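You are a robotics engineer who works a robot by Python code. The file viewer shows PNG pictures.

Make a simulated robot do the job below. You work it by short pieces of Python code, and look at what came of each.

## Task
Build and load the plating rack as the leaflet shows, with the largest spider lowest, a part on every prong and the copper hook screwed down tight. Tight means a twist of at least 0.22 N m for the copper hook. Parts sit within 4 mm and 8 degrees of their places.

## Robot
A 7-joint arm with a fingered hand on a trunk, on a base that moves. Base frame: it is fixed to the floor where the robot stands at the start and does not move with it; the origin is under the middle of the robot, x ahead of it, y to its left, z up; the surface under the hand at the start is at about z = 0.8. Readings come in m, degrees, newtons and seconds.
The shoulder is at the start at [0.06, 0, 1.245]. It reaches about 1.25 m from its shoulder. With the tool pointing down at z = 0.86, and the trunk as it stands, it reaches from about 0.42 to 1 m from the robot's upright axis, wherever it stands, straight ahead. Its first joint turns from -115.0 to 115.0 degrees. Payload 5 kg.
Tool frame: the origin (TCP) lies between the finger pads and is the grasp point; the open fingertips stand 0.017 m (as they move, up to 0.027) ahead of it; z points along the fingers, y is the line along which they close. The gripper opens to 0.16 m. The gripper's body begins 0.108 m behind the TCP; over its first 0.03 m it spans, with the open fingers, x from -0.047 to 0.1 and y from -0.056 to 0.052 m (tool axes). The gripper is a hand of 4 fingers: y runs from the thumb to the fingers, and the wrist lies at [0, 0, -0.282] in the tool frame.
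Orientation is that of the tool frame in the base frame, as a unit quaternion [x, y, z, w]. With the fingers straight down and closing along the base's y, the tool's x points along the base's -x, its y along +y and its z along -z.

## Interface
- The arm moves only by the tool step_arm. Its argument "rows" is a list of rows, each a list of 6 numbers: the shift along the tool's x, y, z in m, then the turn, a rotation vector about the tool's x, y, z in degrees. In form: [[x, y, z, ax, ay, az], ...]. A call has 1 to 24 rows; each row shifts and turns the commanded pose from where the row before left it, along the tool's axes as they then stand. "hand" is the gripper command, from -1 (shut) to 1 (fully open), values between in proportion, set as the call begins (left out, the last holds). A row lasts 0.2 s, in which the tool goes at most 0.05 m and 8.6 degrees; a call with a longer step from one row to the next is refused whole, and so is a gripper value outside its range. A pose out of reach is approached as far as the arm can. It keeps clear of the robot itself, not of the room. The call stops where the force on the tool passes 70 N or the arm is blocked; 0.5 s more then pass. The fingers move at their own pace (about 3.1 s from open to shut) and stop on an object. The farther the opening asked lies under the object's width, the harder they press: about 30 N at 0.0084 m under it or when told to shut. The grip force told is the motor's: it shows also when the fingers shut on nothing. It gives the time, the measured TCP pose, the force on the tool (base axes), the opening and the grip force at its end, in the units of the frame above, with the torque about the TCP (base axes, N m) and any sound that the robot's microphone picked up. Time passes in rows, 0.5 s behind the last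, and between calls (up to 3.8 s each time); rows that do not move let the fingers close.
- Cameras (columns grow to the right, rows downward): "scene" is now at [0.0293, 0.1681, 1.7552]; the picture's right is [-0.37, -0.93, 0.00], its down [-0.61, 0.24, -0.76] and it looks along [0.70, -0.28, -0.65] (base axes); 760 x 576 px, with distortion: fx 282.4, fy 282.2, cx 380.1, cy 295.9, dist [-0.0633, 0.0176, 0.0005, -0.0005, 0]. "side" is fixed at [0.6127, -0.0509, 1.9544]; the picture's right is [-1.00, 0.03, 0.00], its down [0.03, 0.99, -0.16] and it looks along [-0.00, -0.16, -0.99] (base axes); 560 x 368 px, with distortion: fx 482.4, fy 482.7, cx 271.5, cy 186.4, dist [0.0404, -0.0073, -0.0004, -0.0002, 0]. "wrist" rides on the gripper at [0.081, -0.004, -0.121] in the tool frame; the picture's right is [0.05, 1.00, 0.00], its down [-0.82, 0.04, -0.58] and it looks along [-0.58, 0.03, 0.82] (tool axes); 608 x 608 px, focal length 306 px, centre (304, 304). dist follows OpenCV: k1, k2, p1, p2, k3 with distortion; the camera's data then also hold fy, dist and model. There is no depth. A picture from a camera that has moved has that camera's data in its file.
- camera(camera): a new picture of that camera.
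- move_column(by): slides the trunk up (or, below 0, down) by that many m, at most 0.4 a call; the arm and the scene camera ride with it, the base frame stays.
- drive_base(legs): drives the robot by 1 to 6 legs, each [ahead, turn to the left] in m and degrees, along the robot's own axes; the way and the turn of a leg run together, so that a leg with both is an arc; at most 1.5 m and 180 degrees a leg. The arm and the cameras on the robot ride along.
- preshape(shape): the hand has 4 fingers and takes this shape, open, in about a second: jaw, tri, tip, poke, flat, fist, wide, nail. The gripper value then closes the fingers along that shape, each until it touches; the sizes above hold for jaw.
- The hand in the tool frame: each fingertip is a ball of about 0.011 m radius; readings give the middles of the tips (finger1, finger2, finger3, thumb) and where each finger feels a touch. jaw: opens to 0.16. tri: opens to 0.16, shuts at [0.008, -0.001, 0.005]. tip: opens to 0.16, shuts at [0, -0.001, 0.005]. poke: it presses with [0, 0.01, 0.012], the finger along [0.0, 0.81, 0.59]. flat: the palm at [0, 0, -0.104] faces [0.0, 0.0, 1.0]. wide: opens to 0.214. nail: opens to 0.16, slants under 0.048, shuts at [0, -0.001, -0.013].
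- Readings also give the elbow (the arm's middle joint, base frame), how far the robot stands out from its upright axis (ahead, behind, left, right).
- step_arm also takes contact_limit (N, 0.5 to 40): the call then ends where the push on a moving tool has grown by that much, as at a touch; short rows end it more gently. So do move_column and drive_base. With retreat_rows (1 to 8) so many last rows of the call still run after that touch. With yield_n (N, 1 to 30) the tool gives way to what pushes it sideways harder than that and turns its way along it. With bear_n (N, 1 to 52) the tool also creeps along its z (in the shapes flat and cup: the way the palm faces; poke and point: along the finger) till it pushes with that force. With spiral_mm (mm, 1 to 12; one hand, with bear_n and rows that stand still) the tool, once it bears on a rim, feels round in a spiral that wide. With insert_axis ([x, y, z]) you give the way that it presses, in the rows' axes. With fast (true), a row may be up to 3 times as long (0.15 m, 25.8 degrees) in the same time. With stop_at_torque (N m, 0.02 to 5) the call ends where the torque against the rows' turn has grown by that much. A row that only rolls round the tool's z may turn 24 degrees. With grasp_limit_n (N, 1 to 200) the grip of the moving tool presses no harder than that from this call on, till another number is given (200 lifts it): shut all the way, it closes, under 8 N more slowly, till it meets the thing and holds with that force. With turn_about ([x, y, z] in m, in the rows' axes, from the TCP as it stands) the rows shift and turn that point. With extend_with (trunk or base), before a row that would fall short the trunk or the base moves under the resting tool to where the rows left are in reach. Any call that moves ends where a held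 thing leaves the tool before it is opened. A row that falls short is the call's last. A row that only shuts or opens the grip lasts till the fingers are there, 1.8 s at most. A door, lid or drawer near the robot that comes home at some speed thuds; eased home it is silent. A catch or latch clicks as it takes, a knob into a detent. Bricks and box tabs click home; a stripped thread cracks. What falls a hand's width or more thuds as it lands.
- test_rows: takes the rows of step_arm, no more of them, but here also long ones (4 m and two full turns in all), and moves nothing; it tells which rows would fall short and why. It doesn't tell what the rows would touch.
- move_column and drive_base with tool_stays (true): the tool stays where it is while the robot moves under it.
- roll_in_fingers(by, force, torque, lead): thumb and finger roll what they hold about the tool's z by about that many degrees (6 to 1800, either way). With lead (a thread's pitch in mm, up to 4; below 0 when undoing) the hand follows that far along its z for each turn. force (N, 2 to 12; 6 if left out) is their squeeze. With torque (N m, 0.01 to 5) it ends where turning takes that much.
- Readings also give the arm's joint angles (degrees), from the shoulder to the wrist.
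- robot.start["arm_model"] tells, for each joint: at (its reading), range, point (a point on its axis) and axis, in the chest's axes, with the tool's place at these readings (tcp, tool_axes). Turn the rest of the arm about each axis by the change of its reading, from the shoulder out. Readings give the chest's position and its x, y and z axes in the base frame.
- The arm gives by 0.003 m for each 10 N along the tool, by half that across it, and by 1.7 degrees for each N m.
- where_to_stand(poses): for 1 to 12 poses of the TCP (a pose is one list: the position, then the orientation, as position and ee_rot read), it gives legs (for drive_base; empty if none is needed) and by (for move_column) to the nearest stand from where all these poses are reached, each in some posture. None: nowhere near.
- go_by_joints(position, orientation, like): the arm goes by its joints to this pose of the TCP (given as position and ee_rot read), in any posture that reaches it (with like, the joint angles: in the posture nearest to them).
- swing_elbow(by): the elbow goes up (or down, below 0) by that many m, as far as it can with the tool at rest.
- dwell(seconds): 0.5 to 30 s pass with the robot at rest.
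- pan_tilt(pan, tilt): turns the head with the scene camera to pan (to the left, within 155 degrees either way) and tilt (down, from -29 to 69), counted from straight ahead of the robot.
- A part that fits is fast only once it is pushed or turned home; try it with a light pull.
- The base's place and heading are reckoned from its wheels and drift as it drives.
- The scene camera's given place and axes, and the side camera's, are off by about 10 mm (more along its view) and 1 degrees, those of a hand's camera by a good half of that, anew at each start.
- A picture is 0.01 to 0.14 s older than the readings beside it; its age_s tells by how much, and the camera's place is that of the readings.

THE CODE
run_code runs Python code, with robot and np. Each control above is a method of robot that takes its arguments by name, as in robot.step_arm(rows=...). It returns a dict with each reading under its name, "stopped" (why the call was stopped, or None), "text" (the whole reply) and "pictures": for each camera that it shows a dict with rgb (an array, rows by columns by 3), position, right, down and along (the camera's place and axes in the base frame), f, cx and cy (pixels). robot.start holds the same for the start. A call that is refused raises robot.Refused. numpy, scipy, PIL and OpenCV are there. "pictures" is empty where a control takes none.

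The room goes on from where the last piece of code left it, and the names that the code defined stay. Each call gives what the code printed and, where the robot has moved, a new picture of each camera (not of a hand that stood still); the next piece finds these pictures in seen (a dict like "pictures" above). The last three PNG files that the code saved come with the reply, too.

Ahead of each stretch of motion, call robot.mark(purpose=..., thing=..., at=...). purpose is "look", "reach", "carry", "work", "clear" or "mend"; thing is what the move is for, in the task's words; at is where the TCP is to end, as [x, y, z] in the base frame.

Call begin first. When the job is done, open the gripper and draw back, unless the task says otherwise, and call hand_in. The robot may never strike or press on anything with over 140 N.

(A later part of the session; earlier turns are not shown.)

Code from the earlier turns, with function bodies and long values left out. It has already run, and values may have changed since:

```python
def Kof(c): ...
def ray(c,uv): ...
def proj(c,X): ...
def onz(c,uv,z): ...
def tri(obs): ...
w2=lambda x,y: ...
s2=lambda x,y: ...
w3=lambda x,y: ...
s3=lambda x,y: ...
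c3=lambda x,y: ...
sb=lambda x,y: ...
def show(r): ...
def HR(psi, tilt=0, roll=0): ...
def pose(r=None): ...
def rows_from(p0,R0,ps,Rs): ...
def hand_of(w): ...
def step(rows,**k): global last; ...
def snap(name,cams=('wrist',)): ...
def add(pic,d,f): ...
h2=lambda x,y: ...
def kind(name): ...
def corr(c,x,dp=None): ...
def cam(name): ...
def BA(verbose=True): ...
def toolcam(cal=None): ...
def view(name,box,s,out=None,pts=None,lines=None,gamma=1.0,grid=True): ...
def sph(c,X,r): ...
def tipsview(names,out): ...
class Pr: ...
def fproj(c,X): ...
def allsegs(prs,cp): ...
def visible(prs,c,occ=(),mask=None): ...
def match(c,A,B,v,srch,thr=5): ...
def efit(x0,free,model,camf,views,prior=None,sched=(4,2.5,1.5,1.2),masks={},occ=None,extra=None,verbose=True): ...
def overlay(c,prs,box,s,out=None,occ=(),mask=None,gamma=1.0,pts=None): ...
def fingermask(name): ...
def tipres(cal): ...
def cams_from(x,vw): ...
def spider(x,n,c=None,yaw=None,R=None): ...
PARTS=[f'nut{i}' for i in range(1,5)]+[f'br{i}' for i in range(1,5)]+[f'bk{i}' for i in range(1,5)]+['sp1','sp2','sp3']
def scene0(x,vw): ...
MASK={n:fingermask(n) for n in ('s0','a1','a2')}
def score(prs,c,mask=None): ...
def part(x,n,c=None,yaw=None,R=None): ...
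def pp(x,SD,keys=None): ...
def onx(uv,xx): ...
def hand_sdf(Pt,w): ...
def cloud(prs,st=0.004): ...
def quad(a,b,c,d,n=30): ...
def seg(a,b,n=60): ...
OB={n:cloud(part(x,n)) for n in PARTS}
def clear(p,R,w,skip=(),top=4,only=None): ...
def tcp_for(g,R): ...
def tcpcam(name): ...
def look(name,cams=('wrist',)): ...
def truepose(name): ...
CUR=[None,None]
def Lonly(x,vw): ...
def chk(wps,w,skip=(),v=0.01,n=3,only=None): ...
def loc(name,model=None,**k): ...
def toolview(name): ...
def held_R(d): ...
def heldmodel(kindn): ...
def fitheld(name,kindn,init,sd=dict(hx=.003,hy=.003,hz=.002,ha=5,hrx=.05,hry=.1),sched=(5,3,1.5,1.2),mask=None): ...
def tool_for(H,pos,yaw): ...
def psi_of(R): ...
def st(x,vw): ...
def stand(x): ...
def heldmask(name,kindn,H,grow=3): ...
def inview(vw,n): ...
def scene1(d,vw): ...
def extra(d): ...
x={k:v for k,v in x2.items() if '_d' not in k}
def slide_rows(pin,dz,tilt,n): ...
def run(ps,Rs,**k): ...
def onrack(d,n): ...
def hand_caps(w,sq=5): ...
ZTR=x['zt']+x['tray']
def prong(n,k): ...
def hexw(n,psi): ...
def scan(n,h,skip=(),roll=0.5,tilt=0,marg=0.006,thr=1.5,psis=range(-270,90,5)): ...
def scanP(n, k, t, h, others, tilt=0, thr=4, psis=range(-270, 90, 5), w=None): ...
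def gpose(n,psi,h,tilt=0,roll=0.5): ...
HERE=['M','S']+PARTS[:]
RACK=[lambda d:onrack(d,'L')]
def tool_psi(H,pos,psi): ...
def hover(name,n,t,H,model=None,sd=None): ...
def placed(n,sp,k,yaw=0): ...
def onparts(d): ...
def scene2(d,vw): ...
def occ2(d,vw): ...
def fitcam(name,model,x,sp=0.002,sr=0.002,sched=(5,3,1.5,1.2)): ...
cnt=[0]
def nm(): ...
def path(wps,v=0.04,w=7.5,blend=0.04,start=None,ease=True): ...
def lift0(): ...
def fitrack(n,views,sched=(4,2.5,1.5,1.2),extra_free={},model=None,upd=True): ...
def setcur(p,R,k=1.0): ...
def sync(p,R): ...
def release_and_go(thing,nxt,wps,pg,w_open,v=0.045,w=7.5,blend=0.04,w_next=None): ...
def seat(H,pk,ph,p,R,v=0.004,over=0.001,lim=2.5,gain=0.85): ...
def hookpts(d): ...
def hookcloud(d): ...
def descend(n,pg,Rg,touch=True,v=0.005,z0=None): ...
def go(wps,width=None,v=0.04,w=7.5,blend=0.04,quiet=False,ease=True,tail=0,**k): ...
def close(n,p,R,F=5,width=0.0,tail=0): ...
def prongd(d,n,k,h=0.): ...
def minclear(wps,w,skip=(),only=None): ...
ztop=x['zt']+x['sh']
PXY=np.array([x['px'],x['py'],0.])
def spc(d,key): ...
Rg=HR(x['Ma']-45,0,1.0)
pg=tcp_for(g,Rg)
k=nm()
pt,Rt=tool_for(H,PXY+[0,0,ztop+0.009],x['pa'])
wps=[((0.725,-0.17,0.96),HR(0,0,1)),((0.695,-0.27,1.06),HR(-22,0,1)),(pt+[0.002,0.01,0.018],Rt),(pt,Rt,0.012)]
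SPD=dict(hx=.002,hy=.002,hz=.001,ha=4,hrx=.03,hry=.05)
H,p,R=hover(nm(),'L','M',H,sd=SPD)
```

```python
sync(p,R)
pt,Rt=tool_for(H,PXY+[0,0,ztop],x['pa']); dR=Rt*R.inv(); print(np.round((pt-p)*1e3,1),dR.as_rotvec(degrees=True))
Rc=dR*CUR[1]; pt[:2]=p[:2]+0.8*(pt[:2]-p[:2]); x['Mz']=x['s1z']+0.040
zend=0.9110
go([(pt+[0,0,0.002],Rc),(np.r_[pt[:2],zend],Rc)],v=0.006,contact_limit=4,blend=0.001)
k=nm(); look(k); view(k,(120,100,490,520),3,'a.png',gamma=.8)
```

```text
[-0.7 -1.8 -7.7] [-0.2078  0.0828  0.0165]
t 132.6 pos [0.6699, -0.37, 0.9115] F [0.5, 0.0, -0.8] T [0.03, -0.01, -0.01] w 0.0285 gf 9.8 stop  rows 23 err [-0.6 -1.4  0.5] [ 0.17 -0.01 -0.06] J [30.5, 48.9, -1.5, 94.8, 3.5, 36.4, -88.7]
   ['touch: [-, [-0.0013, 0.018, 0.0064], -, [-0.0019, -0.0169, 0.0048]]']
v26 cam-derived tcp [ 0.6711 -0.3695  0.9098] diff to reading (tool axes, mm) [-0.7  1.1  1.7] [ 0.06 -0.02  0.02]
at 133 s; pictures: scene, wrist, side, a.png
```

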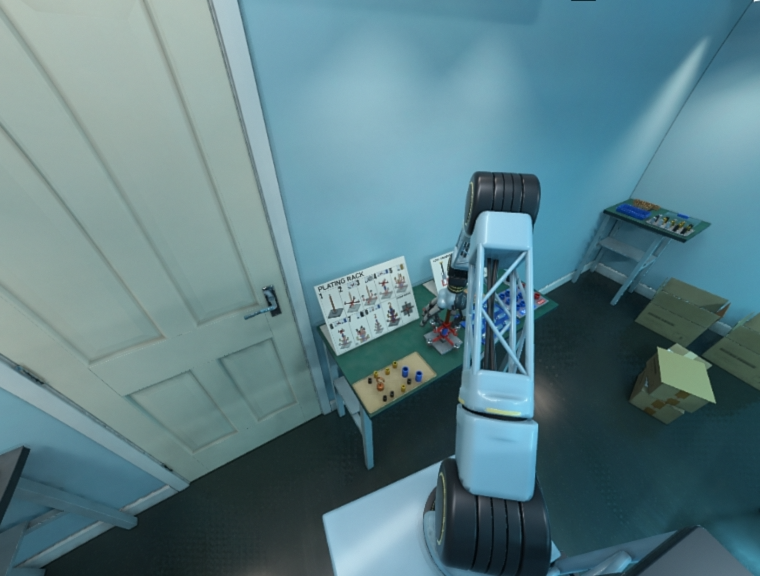

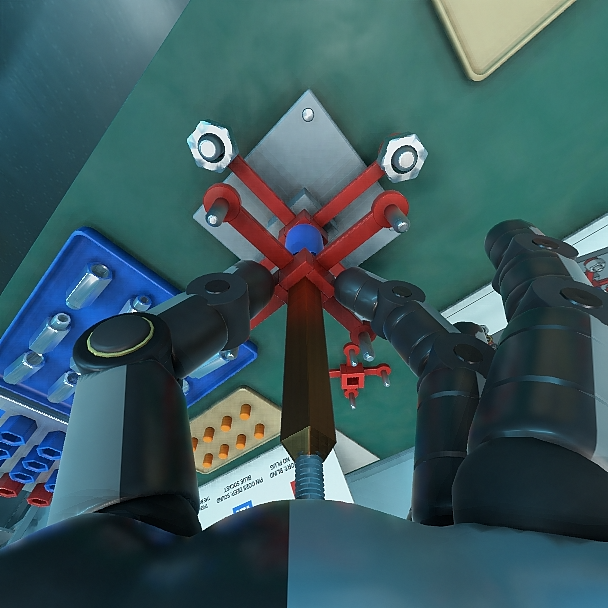

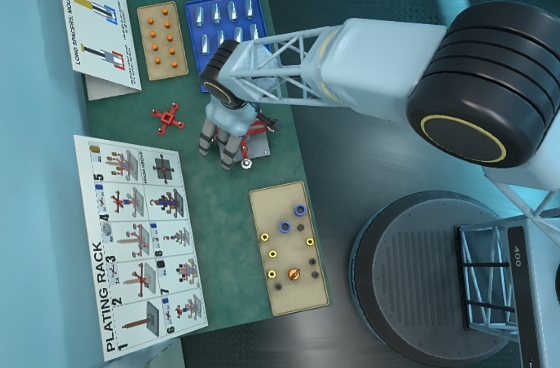

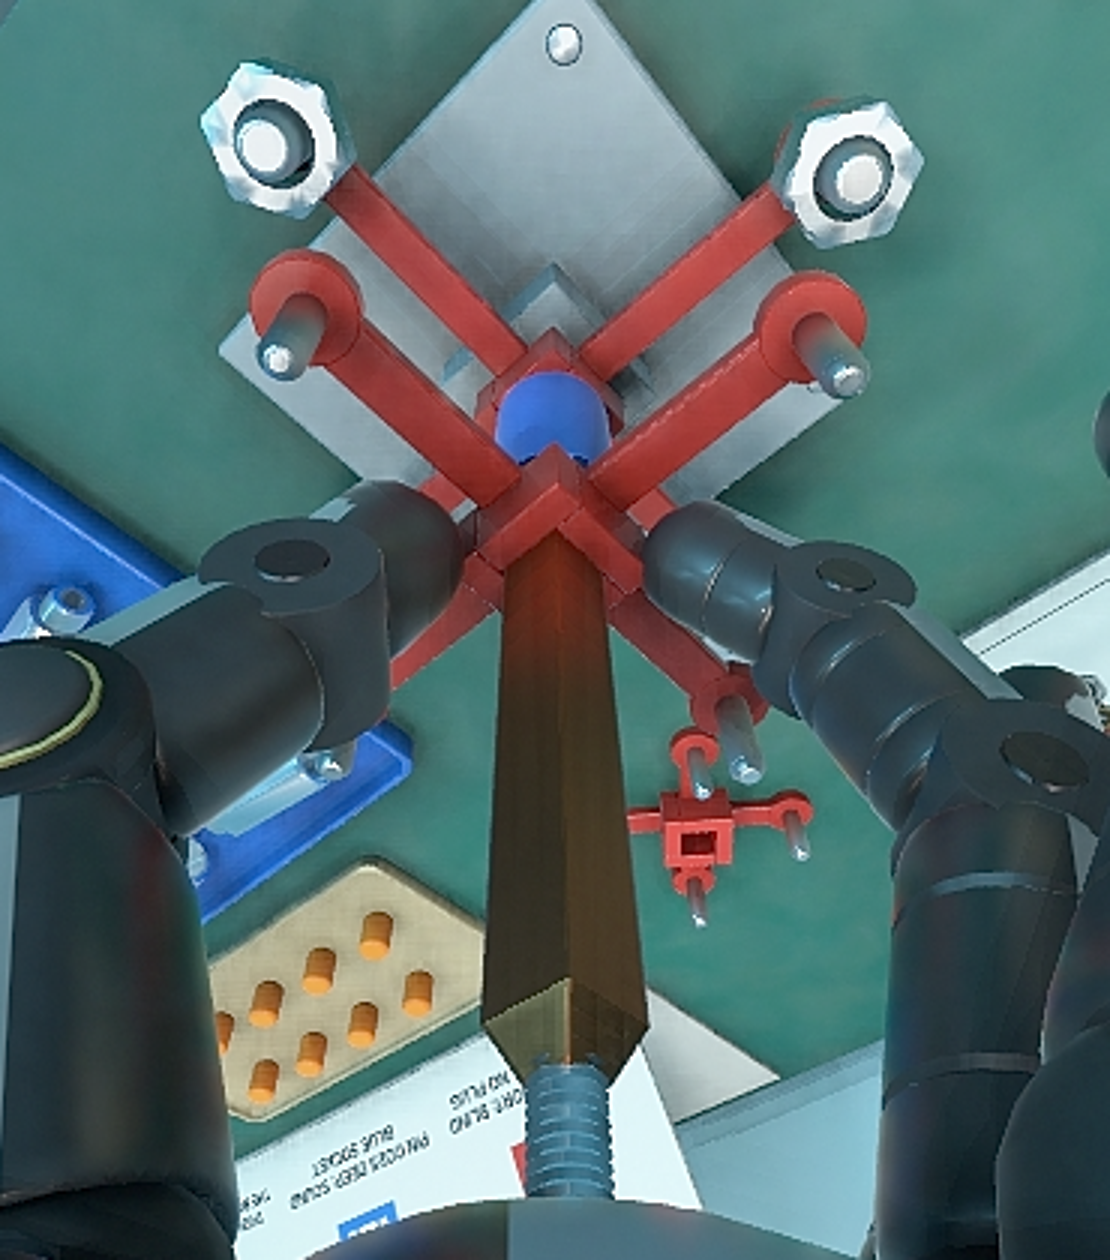

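```python
MASK[k]|=heldmask(k,'M',H); d=fitcam(k,scene2,x); sync(*truepose(k)); print(truepose(k)[0])
x.update(Mx=x['px'],My=x['py'],Ma=x['pa'],Mrx=0.,Mry=0.); RACK.append(lambda d:onrack(d,'M')); OB['M']=cloud(onrack(x,'M'))
SQ=[10]
def scanP(n,k,t,h,others,tilt=0,thr=4,psis=range(-270,90,5),w=None):
    pk=prong(n,k); save=dict(OB)
    Q=OB[n]; OB[n]=Q[np.linalg.norm(Q[:,:2]-pk[:2],axis=1)>0.010]; OB[n]=OB[n][(OB[n][:,2]>x[n+'z']+0.006)]
    for j in others: OB[f'on{j}']=cloud(part(x,t,c=prong(n,j),yaw=0))
    out=[]
    for psi in psis:
        R=HR(psi,tilt,0.5); p=tcp_for(pk+[0,0,h],R); c=clear(p,R,w or 2*x[t[:2]+'R']+0.008,top=1)[0]
        if c[0]>thr: out.append(f'{psi}:{c[0]:.0f} {c[1][:3]}/{c[2][:3]}')
    OB.clear(); OB.update(save); print(n,k,' | '.join(out))
for j in range(4): scanP('M',j,'br1',0.020,[i for i in range(4) if i!=j],thr=4.5,psis=range(-160,60,10))
SQ=[5]
for n in PARTS[4:8]: scan(n,0.020,skip=['rim'],thr=3,psis=range(-200,80,5))
print({n:round(x[n+'a']) for n in PARTS[4:8]})
```

```text
{'v26': (514, 0.28)}
 cam shift mm [-2.17  0.07  1.02] deg [-0.2  -0.17  0.04]
[ 0.6693 -0.3698  0.9112]
M 0 -160:7 sta/pal | -150:7 sta/pal | -140:7 sta/pal | -130:7 sta/pal | -120:7 sta/pal | -40:7 sta/pal | -30:7 sta/pal | -20:7 sta/pal | -10:7 sta/pal | 0:7 sta/pal | 10:8 sta/pal | 20:7 sta/pal
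M 1 -90:8 sta/pal | -80:8 sta/pal | -70:7 sta/pal | -60:7 sta/pal | -50:7 sta/pal | -40:7 sta/pal | -30:7 sta/pal | 50:7 sta/pal
M 2 -160:7 sta/pal | 0:8 sta/pal | 10:8 sta/pal | 20:7 sta/pal | 30:7 sta/pal | 40:7 sta/pal | 50:7 sta/pal
M 3 -130:7 sta/pal | -120:7 sta/pal | -110:7 sta/pal | -100:7 sta/pal | -90:7 sta/pal | -80:8 sta/pal | -70:7 sta/pal
br1 -195(1):5.2 hook/thumb0 | -190(6):5.2 bk2/thumb2 | -185(11):3.6 sp1/spareC+12 | -100(-24):4.7 br2/spareC+12 | 60(16):3.7 bk1/thumb2 | 65(21):5.2 sp2/thumb1 | 70(26):6.1 sp2/thumb1 | 75(-29):7.8 sp2/thumb1
br2 -200(-25):8.0 sp1/spareC-12 | -195(-20):8.0 br3/thumb2 | -190(-15):6.0 br3/thumb2 | -185(-10):4.0 br3/thumb2 | -125(-10):5.1 br3/thumb2 | -120(-5):7.2 br3/thumb2 | -115(0):9.4 br3/thumb2 | -110(5):10.4 sp2/thumb1 | -105(10):7.5 sp2/thumb1 | -100(15):4.6 sp2/thumb1 | -30(25):5.5 sp2/thumb1 | -25(-30):8.4 sp2/thumb1 | -20(-25):11.2 br3/fin2 | -15(-20):8.5 br3/fin2
br3 -115(11):3.7 hook/thumb0 | -110(16):7.2 hook/thumb0 | -105(21):11.3 hook/thumb0 | -100(26):15.6 hook/thumb0 | -95(-29):18.9 br2/fin2 | -90(-24):21.0 br2/fin2 | -85(-19):23.0 br2/fin2 | -80(-14):24.9 br2/fin2 | -75(-9):25.1 sp2/thumb1 | -70(-4):22.1 sp2/thumb1 | -65(1):19.2 sp2/thumb1 | -60(6):16.2 sp2/thumb1 | -55(11):13.5 sp2/thumb1 | -50(16):11.0 sp2/thumb1 | -45(21):8.5 sp2/thumb1 | -40(26):6.5 sp2/thumb1 | -35(-29):5.1 sp2/thumb1 | -30(-24):4.6 sp2/thumb1
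br4 -65(13):4.0 hook/thumb1 | -60(18):8.2 hook/thumb1 | -55(23):10.9 hook/thumb2 | -50(28):12.9 hook/thumb2 | -45(-27):11.2 br3/thumb2 | -40(-22):8.9 br3/thumb2 | -35(-17):6.8 br3/thumb2 | -30(-12):4.9 br3/thumb2 | -25(-7):3.3 br3/thumb2
{'br1': 14, 'br2': 35, 'br3': 24, 'br4': 12}
at 133 s; pictures: none, as the robot has not moved
```

```python
scan('br4',0.020,skip=['rim','br3'],thr=3,psis=range(-100,30,5)); scan('br1',0.020,skip=['rim','br3','br4','br2'],thr=3,psis=range(-200,30,5))
pg,Rg=gpose('br3',-66,0.020)
c=CUR[0]; f=CUR[1].apply([1,0,0])
wps=[(c+[0,0,0.022],CUR[1],0.02),(c+f*0.05+[0,0,0.04],CUR[1],0.03),((0.615,-0.22,0.945),HR(-50,0,.5)),(pg+[0,-0.01,0.07],Rg),(pg+[0,0,0.03],Rg,0.02)]
SQ=[10]; chk(wps,0.043,n=5); SQ=[5]; print(clear(pg,Rg,0.026,skip=('br3',)))
```

```text
br4 -65(13):4.0 hook/thumb1 | -60(18):8.2 hook/thumb1 | -55(23):10.9 hook/thumb2 | -50(28):12.9 hook/thumb2 | -45(-27):14.9 hook/thumb2 | -40(-22):14.0 bk4/fin2 | -35(-17):12.0 bk4/fin2 | -30(-12):10.0 bk4/fin2 | -25(-7):8.0 bk4/fin2 | -20(-2):6.0 bk4/fin2 | -15(3):3.9 bk4/fin2
br1 -195(1):5.2 hook/thumb0 | -190(6):5.2 bk2/thumb2 | -185(11):3.6 sp1/spareC+12 | -105(-29):4.3 sp2/fin1 | -100(-24):7.0 sp2/fin1 | -95(-19):10.0 sp2/fin1 | -90(-14):13.5 sp2/fin1 | -85(-9):17.1 sp2/fin1 | -80(-4):20.9 sp2/fin1 | -75(1):22.1 hook/spareC+10 | -70(6):16.3 hook/spareC+11 | -65(11):9.1 hook/spareC+11 | -35(-19):4.6 hook/spareC+11 | -30(-14):4.0 bk4/spareC-12
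clear [(6.0, 'M', 'fin2', '1/39'), (7.0, 'stand', 'palm', '1/39'), (21.0, 's1', 'fin2', '1/39'), (24.4, 'br3', 'thumb2', '39/39'), (24.8, 'sp2', 'tnail', '37/39')]
[(4.8, 'rim', 'fnail'), (19.3, 'sp2', 'thumb1'), (22.7, 'br4', 'fin2'), (29.3, 'br2', 'thumb2')]
at 133 s; pictures: none, as the robot has not moved
```

```python
n=release_and_go('middle spider','brass part',wps,pg,0.042)
snap(n,('side',))
d,SD=fitrack('M',[n+'_side'],model=lambda d,v:stand(d)+onrack(d,'L')+spc(d,'s1z')+onrack(d,'M'),upd=True)
overlay(cams_from(d,n+'_side'),stand(d)+onrack(d,'L')+spc(d,'s1z')+onrack(d,'M'),(190,85,290,185),10,'b.png')
```

```text
released: w 0.0423 F [0.3, 0.2, -0.9] None []
t 137.1 pos [0.605, -0.0789, 0.8624] F [-0.1, 0.2, -0.8] T [0.0, -0.01, -0.01] w 0.0424 gf 0.0 stop  rows 13 err [-0.2  2.1  2.1] [0.21 0.05 0.08] J [3.2, 43.9, -6.2, 120.0, 17.2, 16.6, -48.3]
v27 cam-derived tcp [ 0.6044 -0.0801  0.8616] diff to reading (tool axes, mm) [-0.8 -1.   0.8] [-0.11 -0.06  0.03]
{'v27': (748, 0.37)}
 cam shift mm [-0.76  1.25 -0.16] deg [-0.14  0.1   0.01]
 true [ 0.6034 -0.0791  0.8615] vs CUR [-1.8  1.9  1.3] [0.06 0.03 0.06]
{'v27_side': (668, 0.35)}
Mx 671.35±0.23; My -370.42±0.28; Mz 887.10±0.85; Ma 9.17±0.26; Mrx -1.01±9.07; Mry -3.05±8.97
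at 137 s; pictures: scene, wrist, side, a.png, b.png
```

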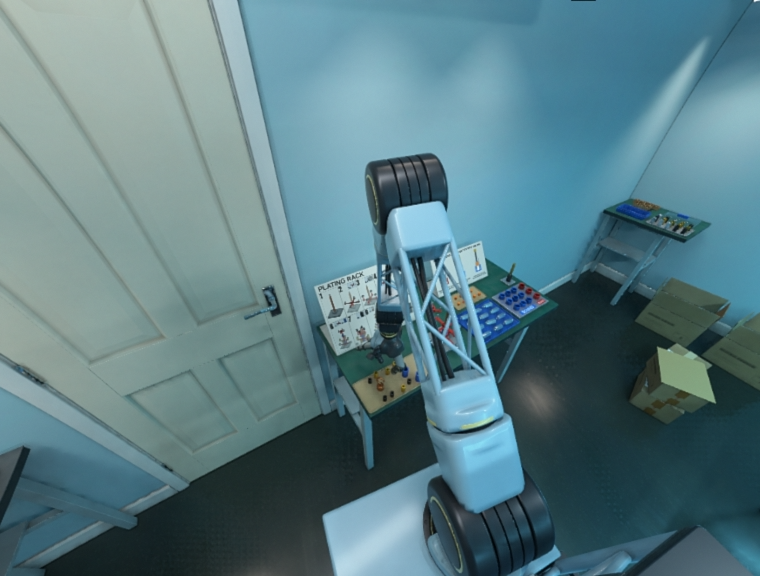

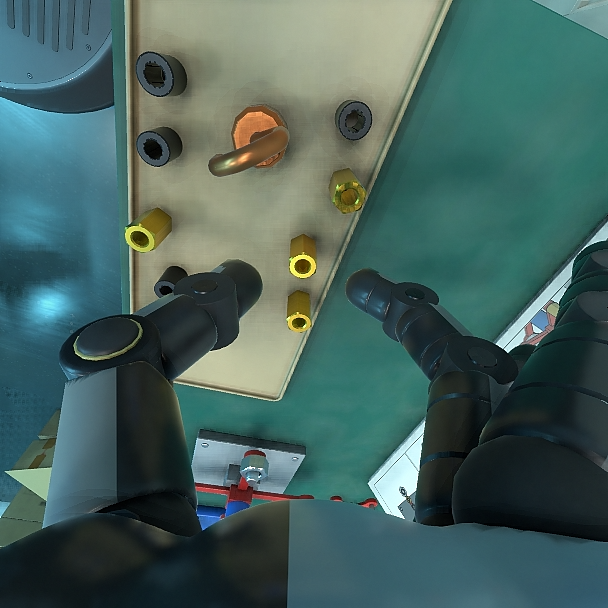

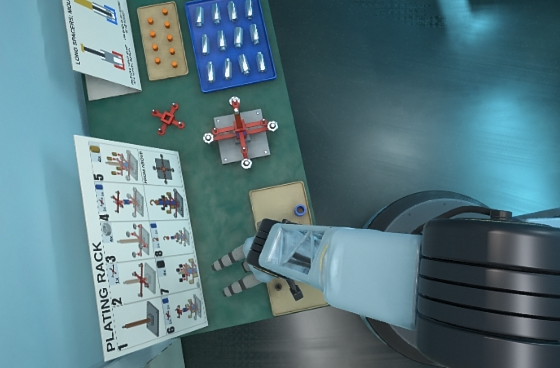

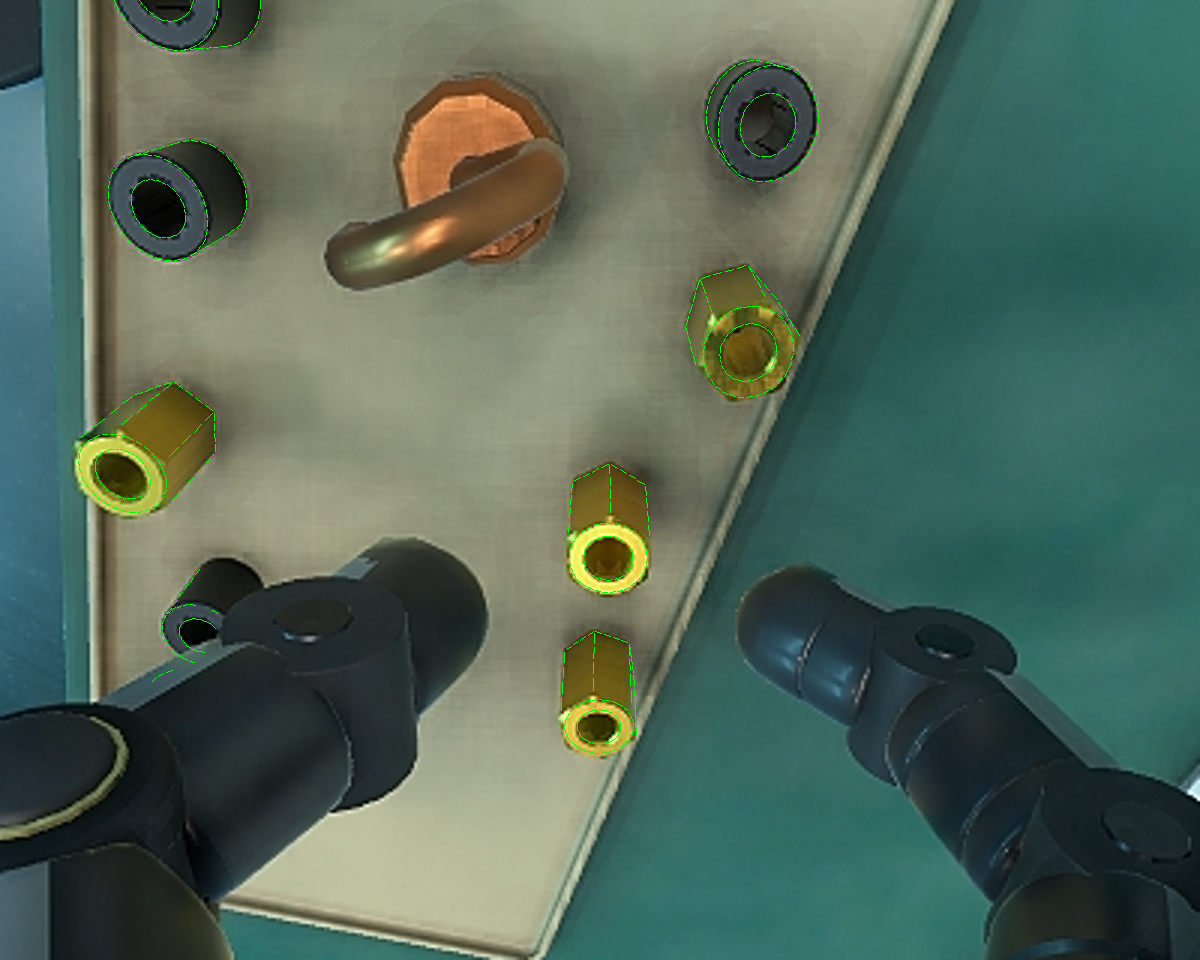

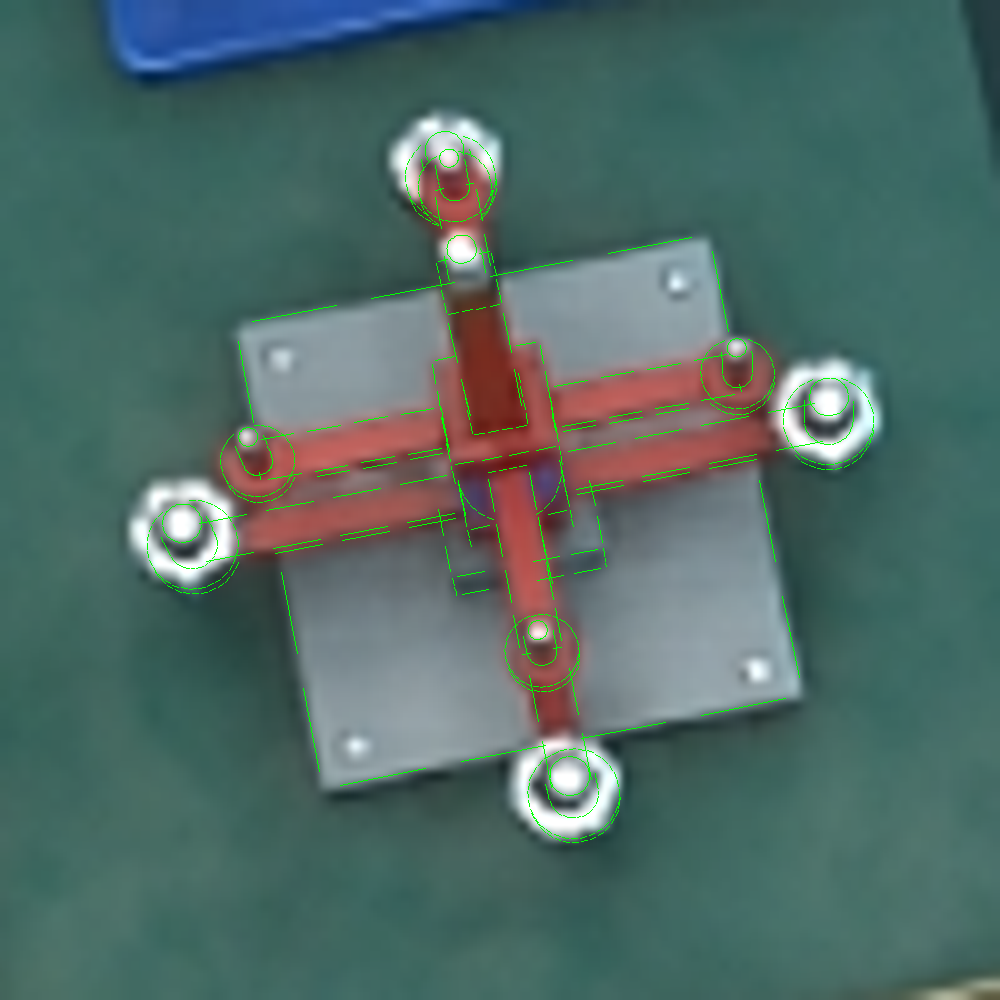

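```python
def grab(n,pg,Rg,h,wopen,F=5,z0=0.016,tolx=0.0016,toly=0.0014):
    go([(pg+[0,0,z0],Rg,0.012),(pg,Rg,0.006)],blend=0.004,width=wopen)
    for it in range(2):
        k=nm(); p,R=loc(k,scene2); off=R.inv().apply(np.array([x[n+'x'],x[n+'y'],ZTR+h])-p); e=off-[0,-0.0007,0.005]; print('pinch point error in tool',np.round(e*1e3,1))
        if abs(e[0])<tolx and abs(e[1])<toly or it==1: break
        go([(CUR[0]+R.apply([e[0],e[1],0])*0.85,CUR[1])])
    if abs(e[0])<0.002 and abs(e[1])<0.002: return close(n,p,R,F=F,tail=1)
    print('NOT closed'); view(k,(200,200,410,350),6,'a.png')
TS=dict(hx=.001,hy=.001,hz=.0005,ha=3,hrx=.03,hry=.02)
CUR[0]+=0.25*np.array([0.0018,-0.0019,-0.0013])
H=grab('br3',pg,Rg,0.020,0.025)
```

```text
t 138.7 pos [0.6086, -0.0836, 0.8312] F [0.0, 0.3, -0.6] T [0.01, 0.0, -0.02] w 0.0246 gf 0.0 stop  rows 6 err [ 3.4 -2.6  0.9] [ 0.25 -0.11  0.08] J [4.7, 47.5, -4.9, 118.4, 17.2, 14.3, -48.8]
v28 cam-derived tcp [ 0.6088 -0.0834  0.8308] diff to reading (tool axes, mm) [0.1 0.2 0.4] [-0.04 -0.04  0.07]
{'v28': (674, 0.43)}
 cam shift mm [-1.14  0.03 -0.05] deg [-0.08  0.14  0.02]
 true [ 0.6074 -0.0836  0.8307] vs CUR [ 2.2 -2.6  0.5] [ 0.15 -0.01  0.04]
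pinch point error in tool [ 3.3 -1.3  0.5]
t 139.2 pos [0.6051, -0.0812, 0.832] F [0.7, 0.4, 0.0] T [-0.01, -0.03, -0.02] w 0.0243 gf 0.0 stop  rows 1 err [ 2.1 -2.3  1.8] [ 0.25 -0.11  0.08] J [4.6, 47.4, -4.8, 118.9, 17.3, 13.9, -48.7]
v29 cam-derived tcp [ 0.6054 -0.082   0.8312] diff to reading (tool axes, mm) [-0.8 -0.1  0.8] [-0.04  0.03  0.03]
{'v29': (617, 0.42)}
 cam shift mm [-0.46  1.12 -0.42] deg [-0.05  0.04 -0.04]
 true [ 0.6048 -0.081   0.8308] vs CUR [ 1.7 -2.1  0.5] [ 0.25 -0.09  0.01]
pinch point error in tool [-0.2  0.   0.5]
t 140.5 pos [0.605, -0.0812, 0.8321] F [-0.3, 0.6, 0.2] T [0.01, 0.02, -0.02] w 0.0105 gf 5.1 stop  rows 2 err [ 2.  -2.3  1.9] [ 0.25 -0.11  0.08] J [4.6, 47.4, -4.8, 118.9, 17.2, 13.9, -48.7]
   ['mean force: [-0.06, 0.09, 0.24]', 'touch: [-, [0.0004, 0.0093, 0.0061], -, [0.0001, -0.0065, 0.0055]]']
[[0.0295, 0.1167, -0.0082], [-0.0005, 0.0166, 0.0073], [-0.0297, 0.1144, -0.006], [0.0, -0.0175, 0.0044]]
v30 cam-derived tcp [ 0.6054 -0.082   0.8312] diff to reading (tool axes, mm) [-0.9  0.   0.9] [-0.01  0.06  0.03]
{'v30': (58, 0.43)}
 held [-0.34 -0.11 25.38] yaw 89.5 tilt [0.84 0.18] sd {'hx': np.float64(0.26), 'hy': np.float64(0.18), 'hz': np.float64(0.44), 'ha': np.float64(1.46), 'hrx': np.float64(8.25), 'hry': np.float64(7.55)}
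at 141 s; pictures: scene, wrist, side, a.png
```

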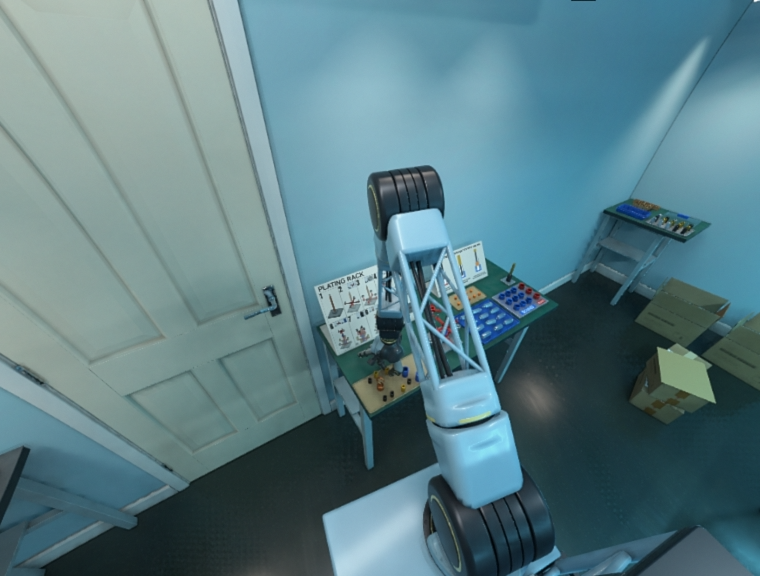

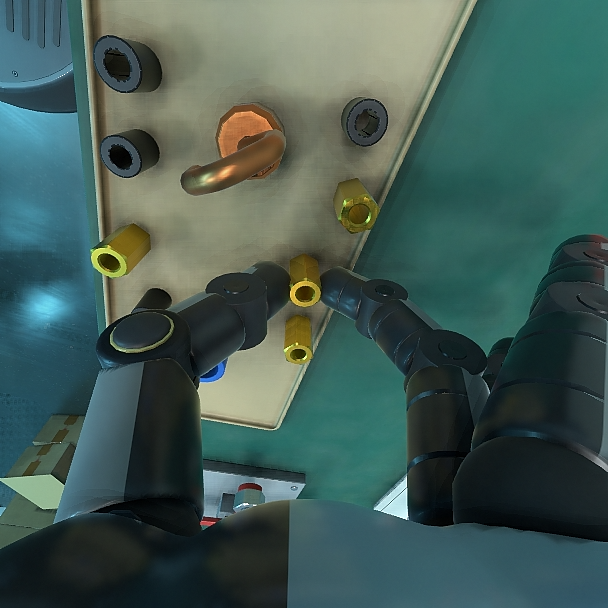

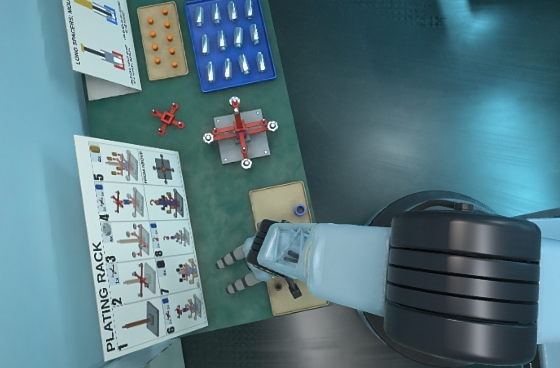

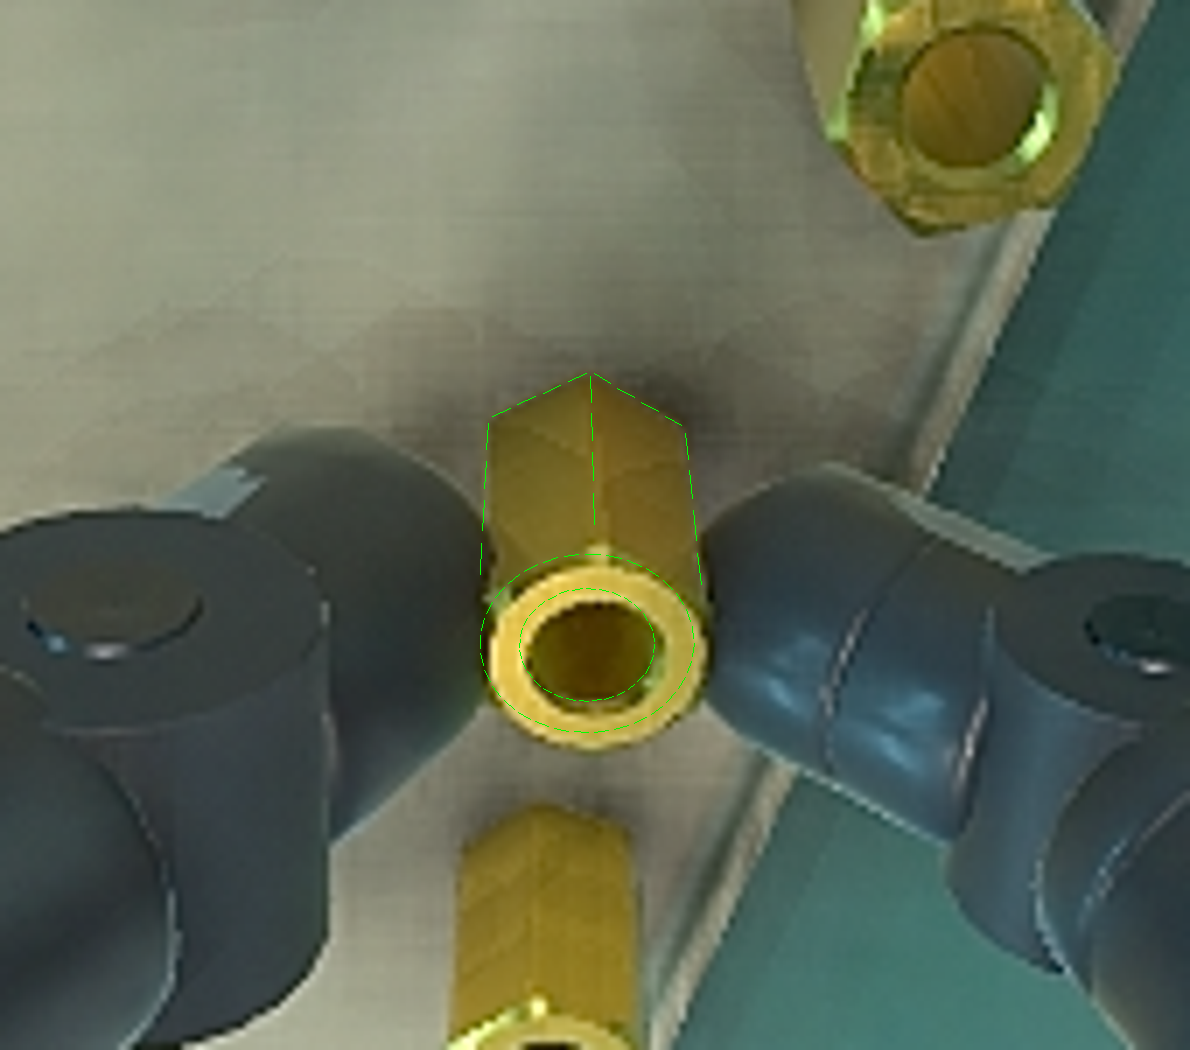

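```python
kk=f'v{cnt[0]}'
def part(x,n,c=None,yaw=None,R=None):
    t=n[:2]; c=(x[n+'x'],x[n+'y'],x['zt']+x['tray']) if c is None else c; yaw=x.get(n+'a',0) if yaw is None else yaw
    if t in('sp','bk'): return [Pr(c,0,0,x[t+'R'],0,x[t+'H'],hole=(0,x[t+'r']),R=R)]
    ch=x.get(t+'c',0.0008)
    return [Pr(c,yaw,6,x[t+'R'],ch,x[t+'H']-ch,R=R,top=False),Pr(c,0,0,x[t+'T'],x[t+'H']-1e-5,x[t+'H'],hole=(0,x[t+'r']),R=R,side=False,bot=False)]
vs=['a3','a5','a6','c1','c2','v1','v2','v6','v7','v16','v27','v28']
for H0 in (0.0262,0.0272,0.028):
    d={**x,'brH':H0,'brc':0.001,'brT':0.0074,'brr':0.0047}
    d,SD=efit(d,{**{k:.001 for k in ('brH','brT','brr','brR','brc')},**{f'br{i}{a}':.0005 for i in (1,2,3,4) for a in 'xy'}},lambda d,v:sum([part(d,f'br{i}') for i in (1,2,3,4) if inview(v,f'br{i}')],[]),lambda d,v:cam(v),vs,masks=MASK,sched=(2,1.5,1.2),occ=lambda d,v:[Pr((x['kx'],x['ky'],ZTR),45,4,.018,0,.07,ry=.006)]+part(d,'sp1')+part(d,'sp2')); pp(d,SD)
overlay(cam('a5'),part(d,'br4')+part(d,'bk4'),(430,40,608,220),6,'a.png')
```

```text
{'a3': (64, 0.35), 'a5': (66, 0.37), 'a6': (100, 0.32), 'c1': (204, 0.35), 'c2': (149, 0.3), 'v1': (284, 0.34), 'v2': (216, 0.37), 'v6': (248, 0.31), 'v7': (247, 0.34), 'v16': (19, 0.21), 'v27': (344, 0.4), 'v28': (334, 0.37)}
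brH 27.01±0.02; brT 7.78±0.01; brr 4.35±0.01; brR 7.91±0.01; brc 0.49±0.05; br1x 516.45±0.02; br1y -106.48±0.03; br2x 621.69±0.03; br2y -120.42±0.02; br3x 604.35±0.02; br3y -81.21±0.02; br4x 607.60±0.01; br4y -34.85±0.02
{'a3': (61, 0.26), 'a5': (70, 0.28), 'a6': (103, 0.34), 'c1': (211, 0.25), 'c2': (170, 0.21), 'v1': (291, 0.24), 'v2': (241, 0.23), 'v6': (259, 0.22), 'v7': (264, 0.22), 'v16': (18, 0.18), 'v27': (346, 0.34), 'v28': (355, 0.21)}
brH 27.85±0.02; brT 7.71±0.01; brr 4.92±0.01; brR 7.90±0.01; brc 0.48±0.04; br1x 516.45±0.02; br1y -106.44±0.03; br2x 621.72±0.02; br2y -120.37±0.02; br3x 604.38±0.02; br3y -81.13±0.02; br4x 607.60±0.01; br4y -34.80±0.02
{'a3': (77, 0.22), 'a5': (86, 0.25), 'a6': (102, 0.23), 'c1': (209, 0.21), 'c2': (177, 0.18), 'v1': (273, 0.21), 'v2': (236, 0.19), 'v6': (254, 0.21), 'v7': (270, 0.22), 'v16': (18, 0.23), 'v27': (345, 0.37), 'v28': (352, 0.2)}
brH 27.90±0.02; brT 7.71±0.01; brr 5.01±0.01; brR 7.90±0.01; brc 0.42±0.04; br1x 516.46±0.02; br1y -106.41±0.03; br2x 621.72±0.02; br2y -120.38±0.02; br3x 604.39±0.02; br3y -81.14±0.02; br4x 607.65±0.01; br4y -34.72±0.02
at 141 s; pictures: a.png
```

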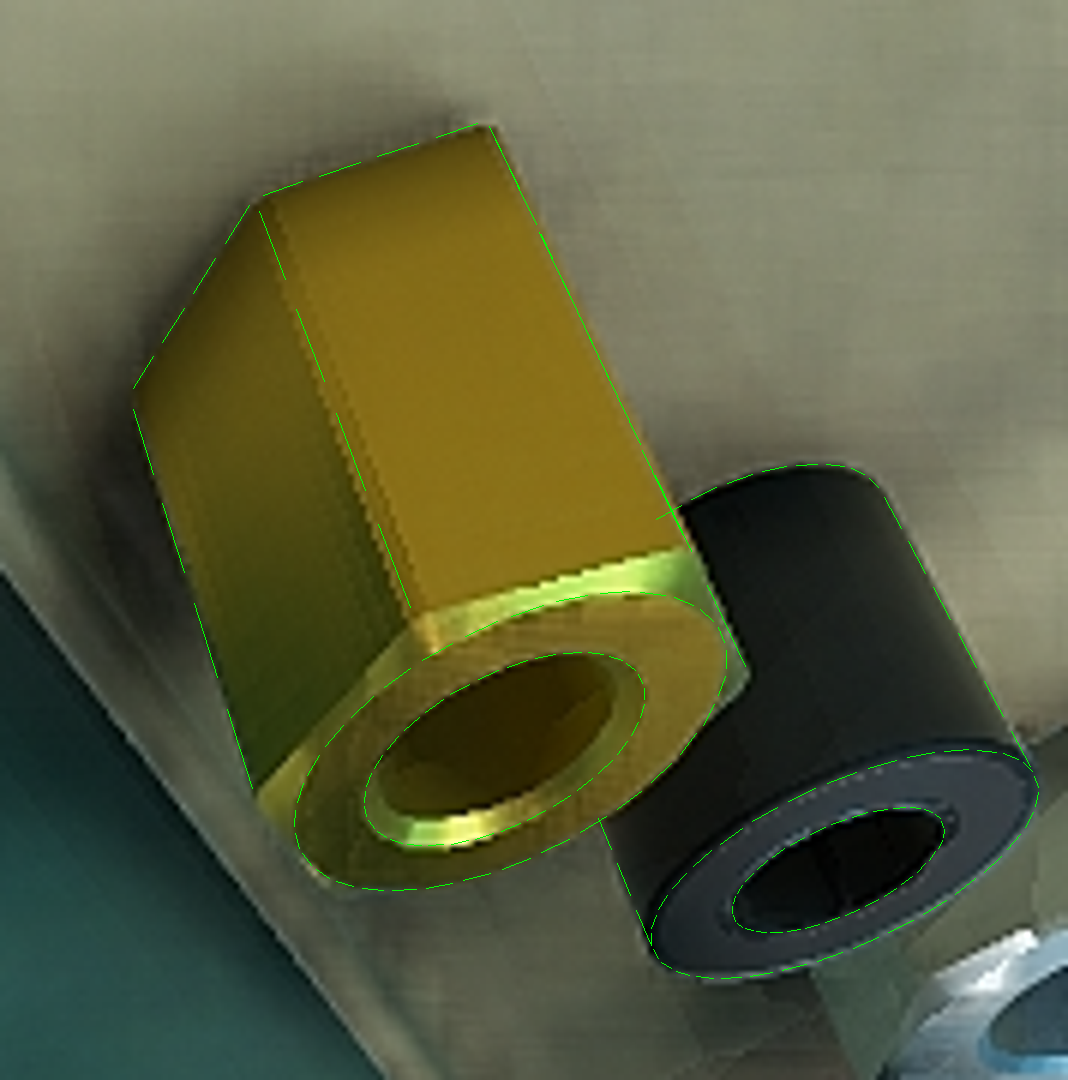

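```python
x.update({k:d[k] for k in SD})
for n in HERE:
    if n.startswith('br'): OB[n]=cloud(part(x,n))
H=fitheld(kk,'br3',H,sd=TS,sched=(2.5,1.5,1.2))
sync(*truepose(f'v{cnt[0]-1}'))
SQ=[10]; PH=x['Mh']-x['armh']
def carry(n,sp,j,psi,mid,H,thing,w=0.016,lift=0.05,hov=0.006,thr=4,v=0.045):
    pk=prong(sp,j); pt,Rt=tool_psi(H,pk+[0,0,PH+hov],psi)
    wps=[(CUR[0]+[0,0,0.016],CUR[1],0.012),(CUR[0]+[0,0,lift],CUR[1])]+mid+[(pt+[0,0,0.028],Rt),(pt,Rt,0.009)]
    mc=minclear(wps,w,skip=('rim',)); print('min clearance',mc)
    # the part itself
    rows,ps,Rs=path(wps,0.01,3,start=tuple(CUR)); own=min((np.linalg.norm(Q-(p+R.apply([H['hx'],H['hy'],H['hz']-0.005])),axis=1).min()-0.009,k_) for p,R in list(zip(ps,Rs))[2:-6] for k_,Q in OB.items() if k_!='rim'); print('part clearance',own)
    if mc[0]<thr or own[0]<0.004: print('NOT moved'); return None
    robot.mark(purpose='carry',thing=thing,at=[float(a) for a in pk+[0,0,H['hz']]])
    go(wps,v=v,blend=0.04)
    k=nm(); H,p,R=hover(k,sp,n,H,sd=TS)
    d,SD=fitrack(sp,[k],extra_free={sp+'rx':.015,sp+'ry':.015}); p,R=truepose(k)
    pk=prongd(d,sp,j,PH)-[0,0,PH]; hole=p+R.apply([H['hx'],H['hy'],H['hz']]); ax=R.apply(held_R(H)[:,2])
    print('prong - hole mm',np.round((pk-hole)*1e3,1),'part axis deg',np.round(np.degrees(ax[:2]),1))
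    return H,p,R,pk
res=carry('br3','M',1,-60,[((0.635,-0.19,0.965),HR(-62,0,.5))],H,'brass part')
```

```text
{'v30': (86, 0.14)}
 held [-0.53  0.07 25.51] yaw 90.3 tilt [ 1.83 -0.01] sd {'hx': np.float64(0.25), 'hy': np.float64(0.11), 'hz': np.float64(0.39), 'ha': np.float64(0.96), 'hrx': np.float64(4.58), 'hry': np.float64(5.89)}
min clearance (20.0, 'M', 'fnail', 36, 37)
part clearance (np.float64(0.02457989438180743), 'br2')
t 143.6 pos [0.6617, -0.3131, 0.9427] F [-0.7, 0.5, -0.9] T [0.0, 0.02, 0.03] w 0.0092 gf 5.0 stop  rows 13 err [0.3 2.1 0.1] [-0.08  0.3   0.  ] J [22.5, 43.6, -7.4, 101.6, 11.5, 34.7, -67.3]
   ['touch: [-, [0.0006, 0.0088, 0.0061], -, [0.0001, -0.0069, 0.0056]]']
v31 cam-derived tcp [ 0.6626 -0.3138  0.9425] diff to reading (tool axes, mm) [-1.   0.4  0.2] [-0.05 -0.22  0.02]
{'v31': (77, 0.16)}
 held [-0.42  0.1  25.71] yaw 92.4 tilt [ 2.82 -0.3 ] sd {'hx': np.float64(0.24), 'hy': np.float64(0.13), 'hz': np.float64(0.39), 'ha': np.float64(1.08), 'hrx': np.float64(5.36), 'hry': np.float64(5.76)}
{'v31': (796, 0.3)}
 cam shift mm [-0.94  1.01 -0.04] deg [-0.01 -0.04 -0.01]
 true [ 0.6617 -0.3128  0.9425] vs CUR [ 0.3  2.4 -0.1] vs reading [ 0.   0.3 -0.2] [-0.26  0.1  -0.04]
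{'v31': (805, 0.25)}
Mx 671.12±0.09; My -370.54±0.16; Mz 887.54±0.21; Ma 9.38±0.09; Mrx -0.46±3.18; Mry -0.37±2.58
prong - hole mm [ -0.6  -2.2 -24.7] part axis deg [0.8 1. ]
at 144 s; pictures: scene, wrist, side, a.png
```

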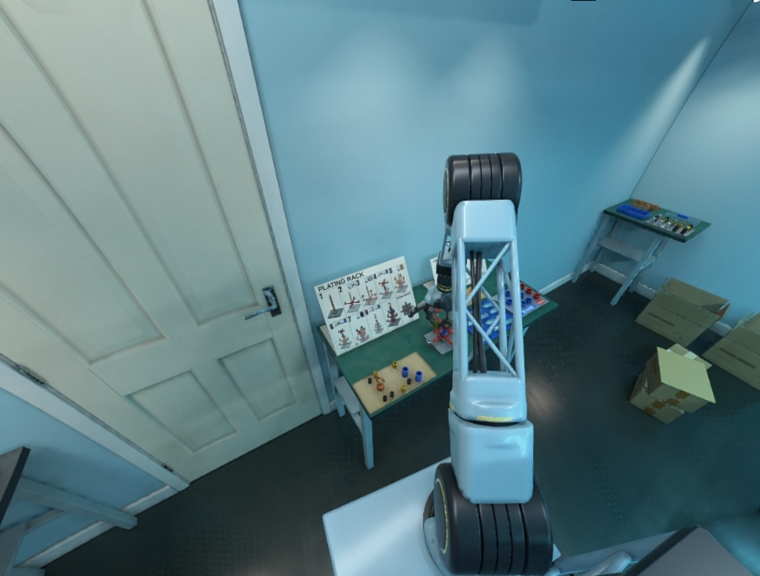

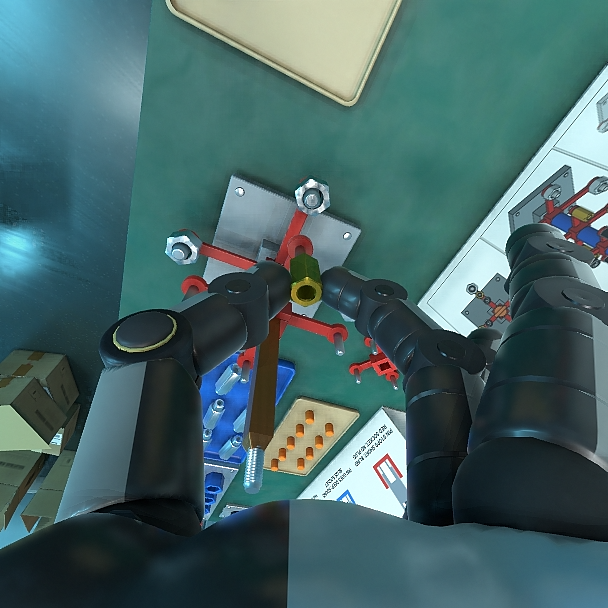

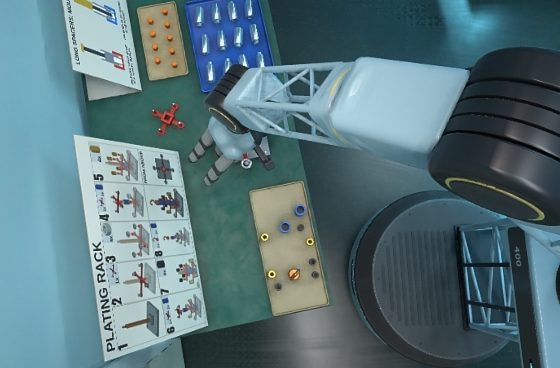

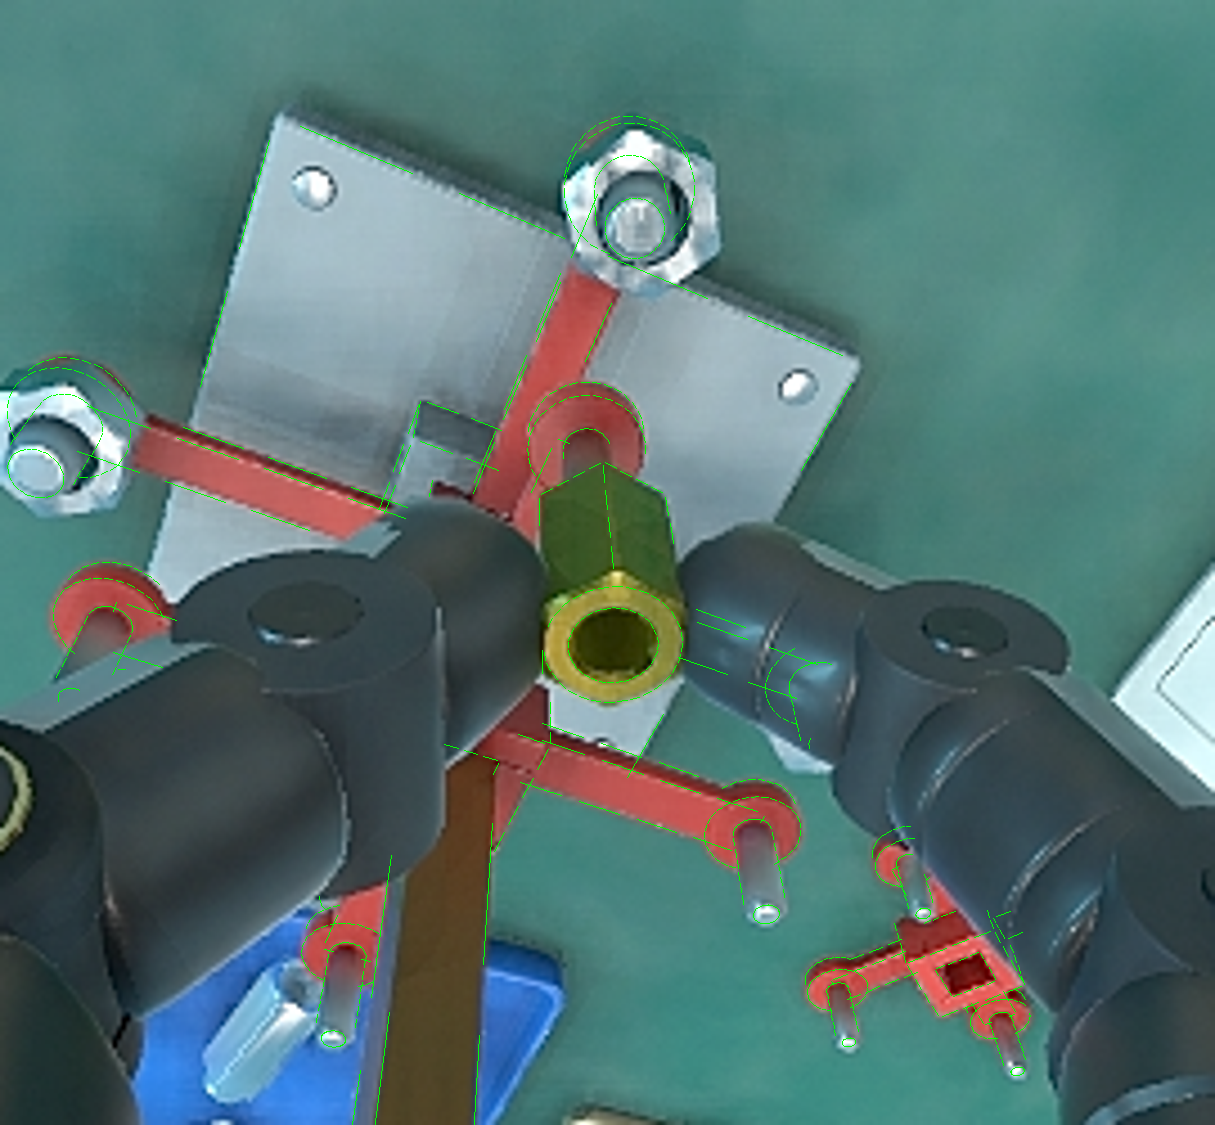

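```python
H,p,R,pk=res
k=seat(H,pk,PH,p,R,gain=0.7,lim=2.0)
```

```text
correction mm [ -0.6  -2.2 -24.7]
t 145.5 pos [0.6614, -0.3154, 0.9176] F [0.0, -0.2, 0.5] T [0.05, 0.0, 0.01] w 0.0092 gf 4.5 stop  rows 8 err [ 0.2 -0.8  0.7] [ 0.01  0.26 -0.01] J [22.7, 45.9, -7.5, 101.4, 12.5, 32.7, -68.4]
   ['touch: [-, [0.0001, 0.0092, 0.0058], -, [-0.0006, -0.0078, 0.0049]]']
v32 cam-derived tcp [ 0.6629 -0.3161  0.9184] diff to reading (tool axes, mm) [-1.4  1.  -0.7] [-0.05 -0.07 -0.06]
at 146 s; pictures: scene, wrist, side, a.png
```

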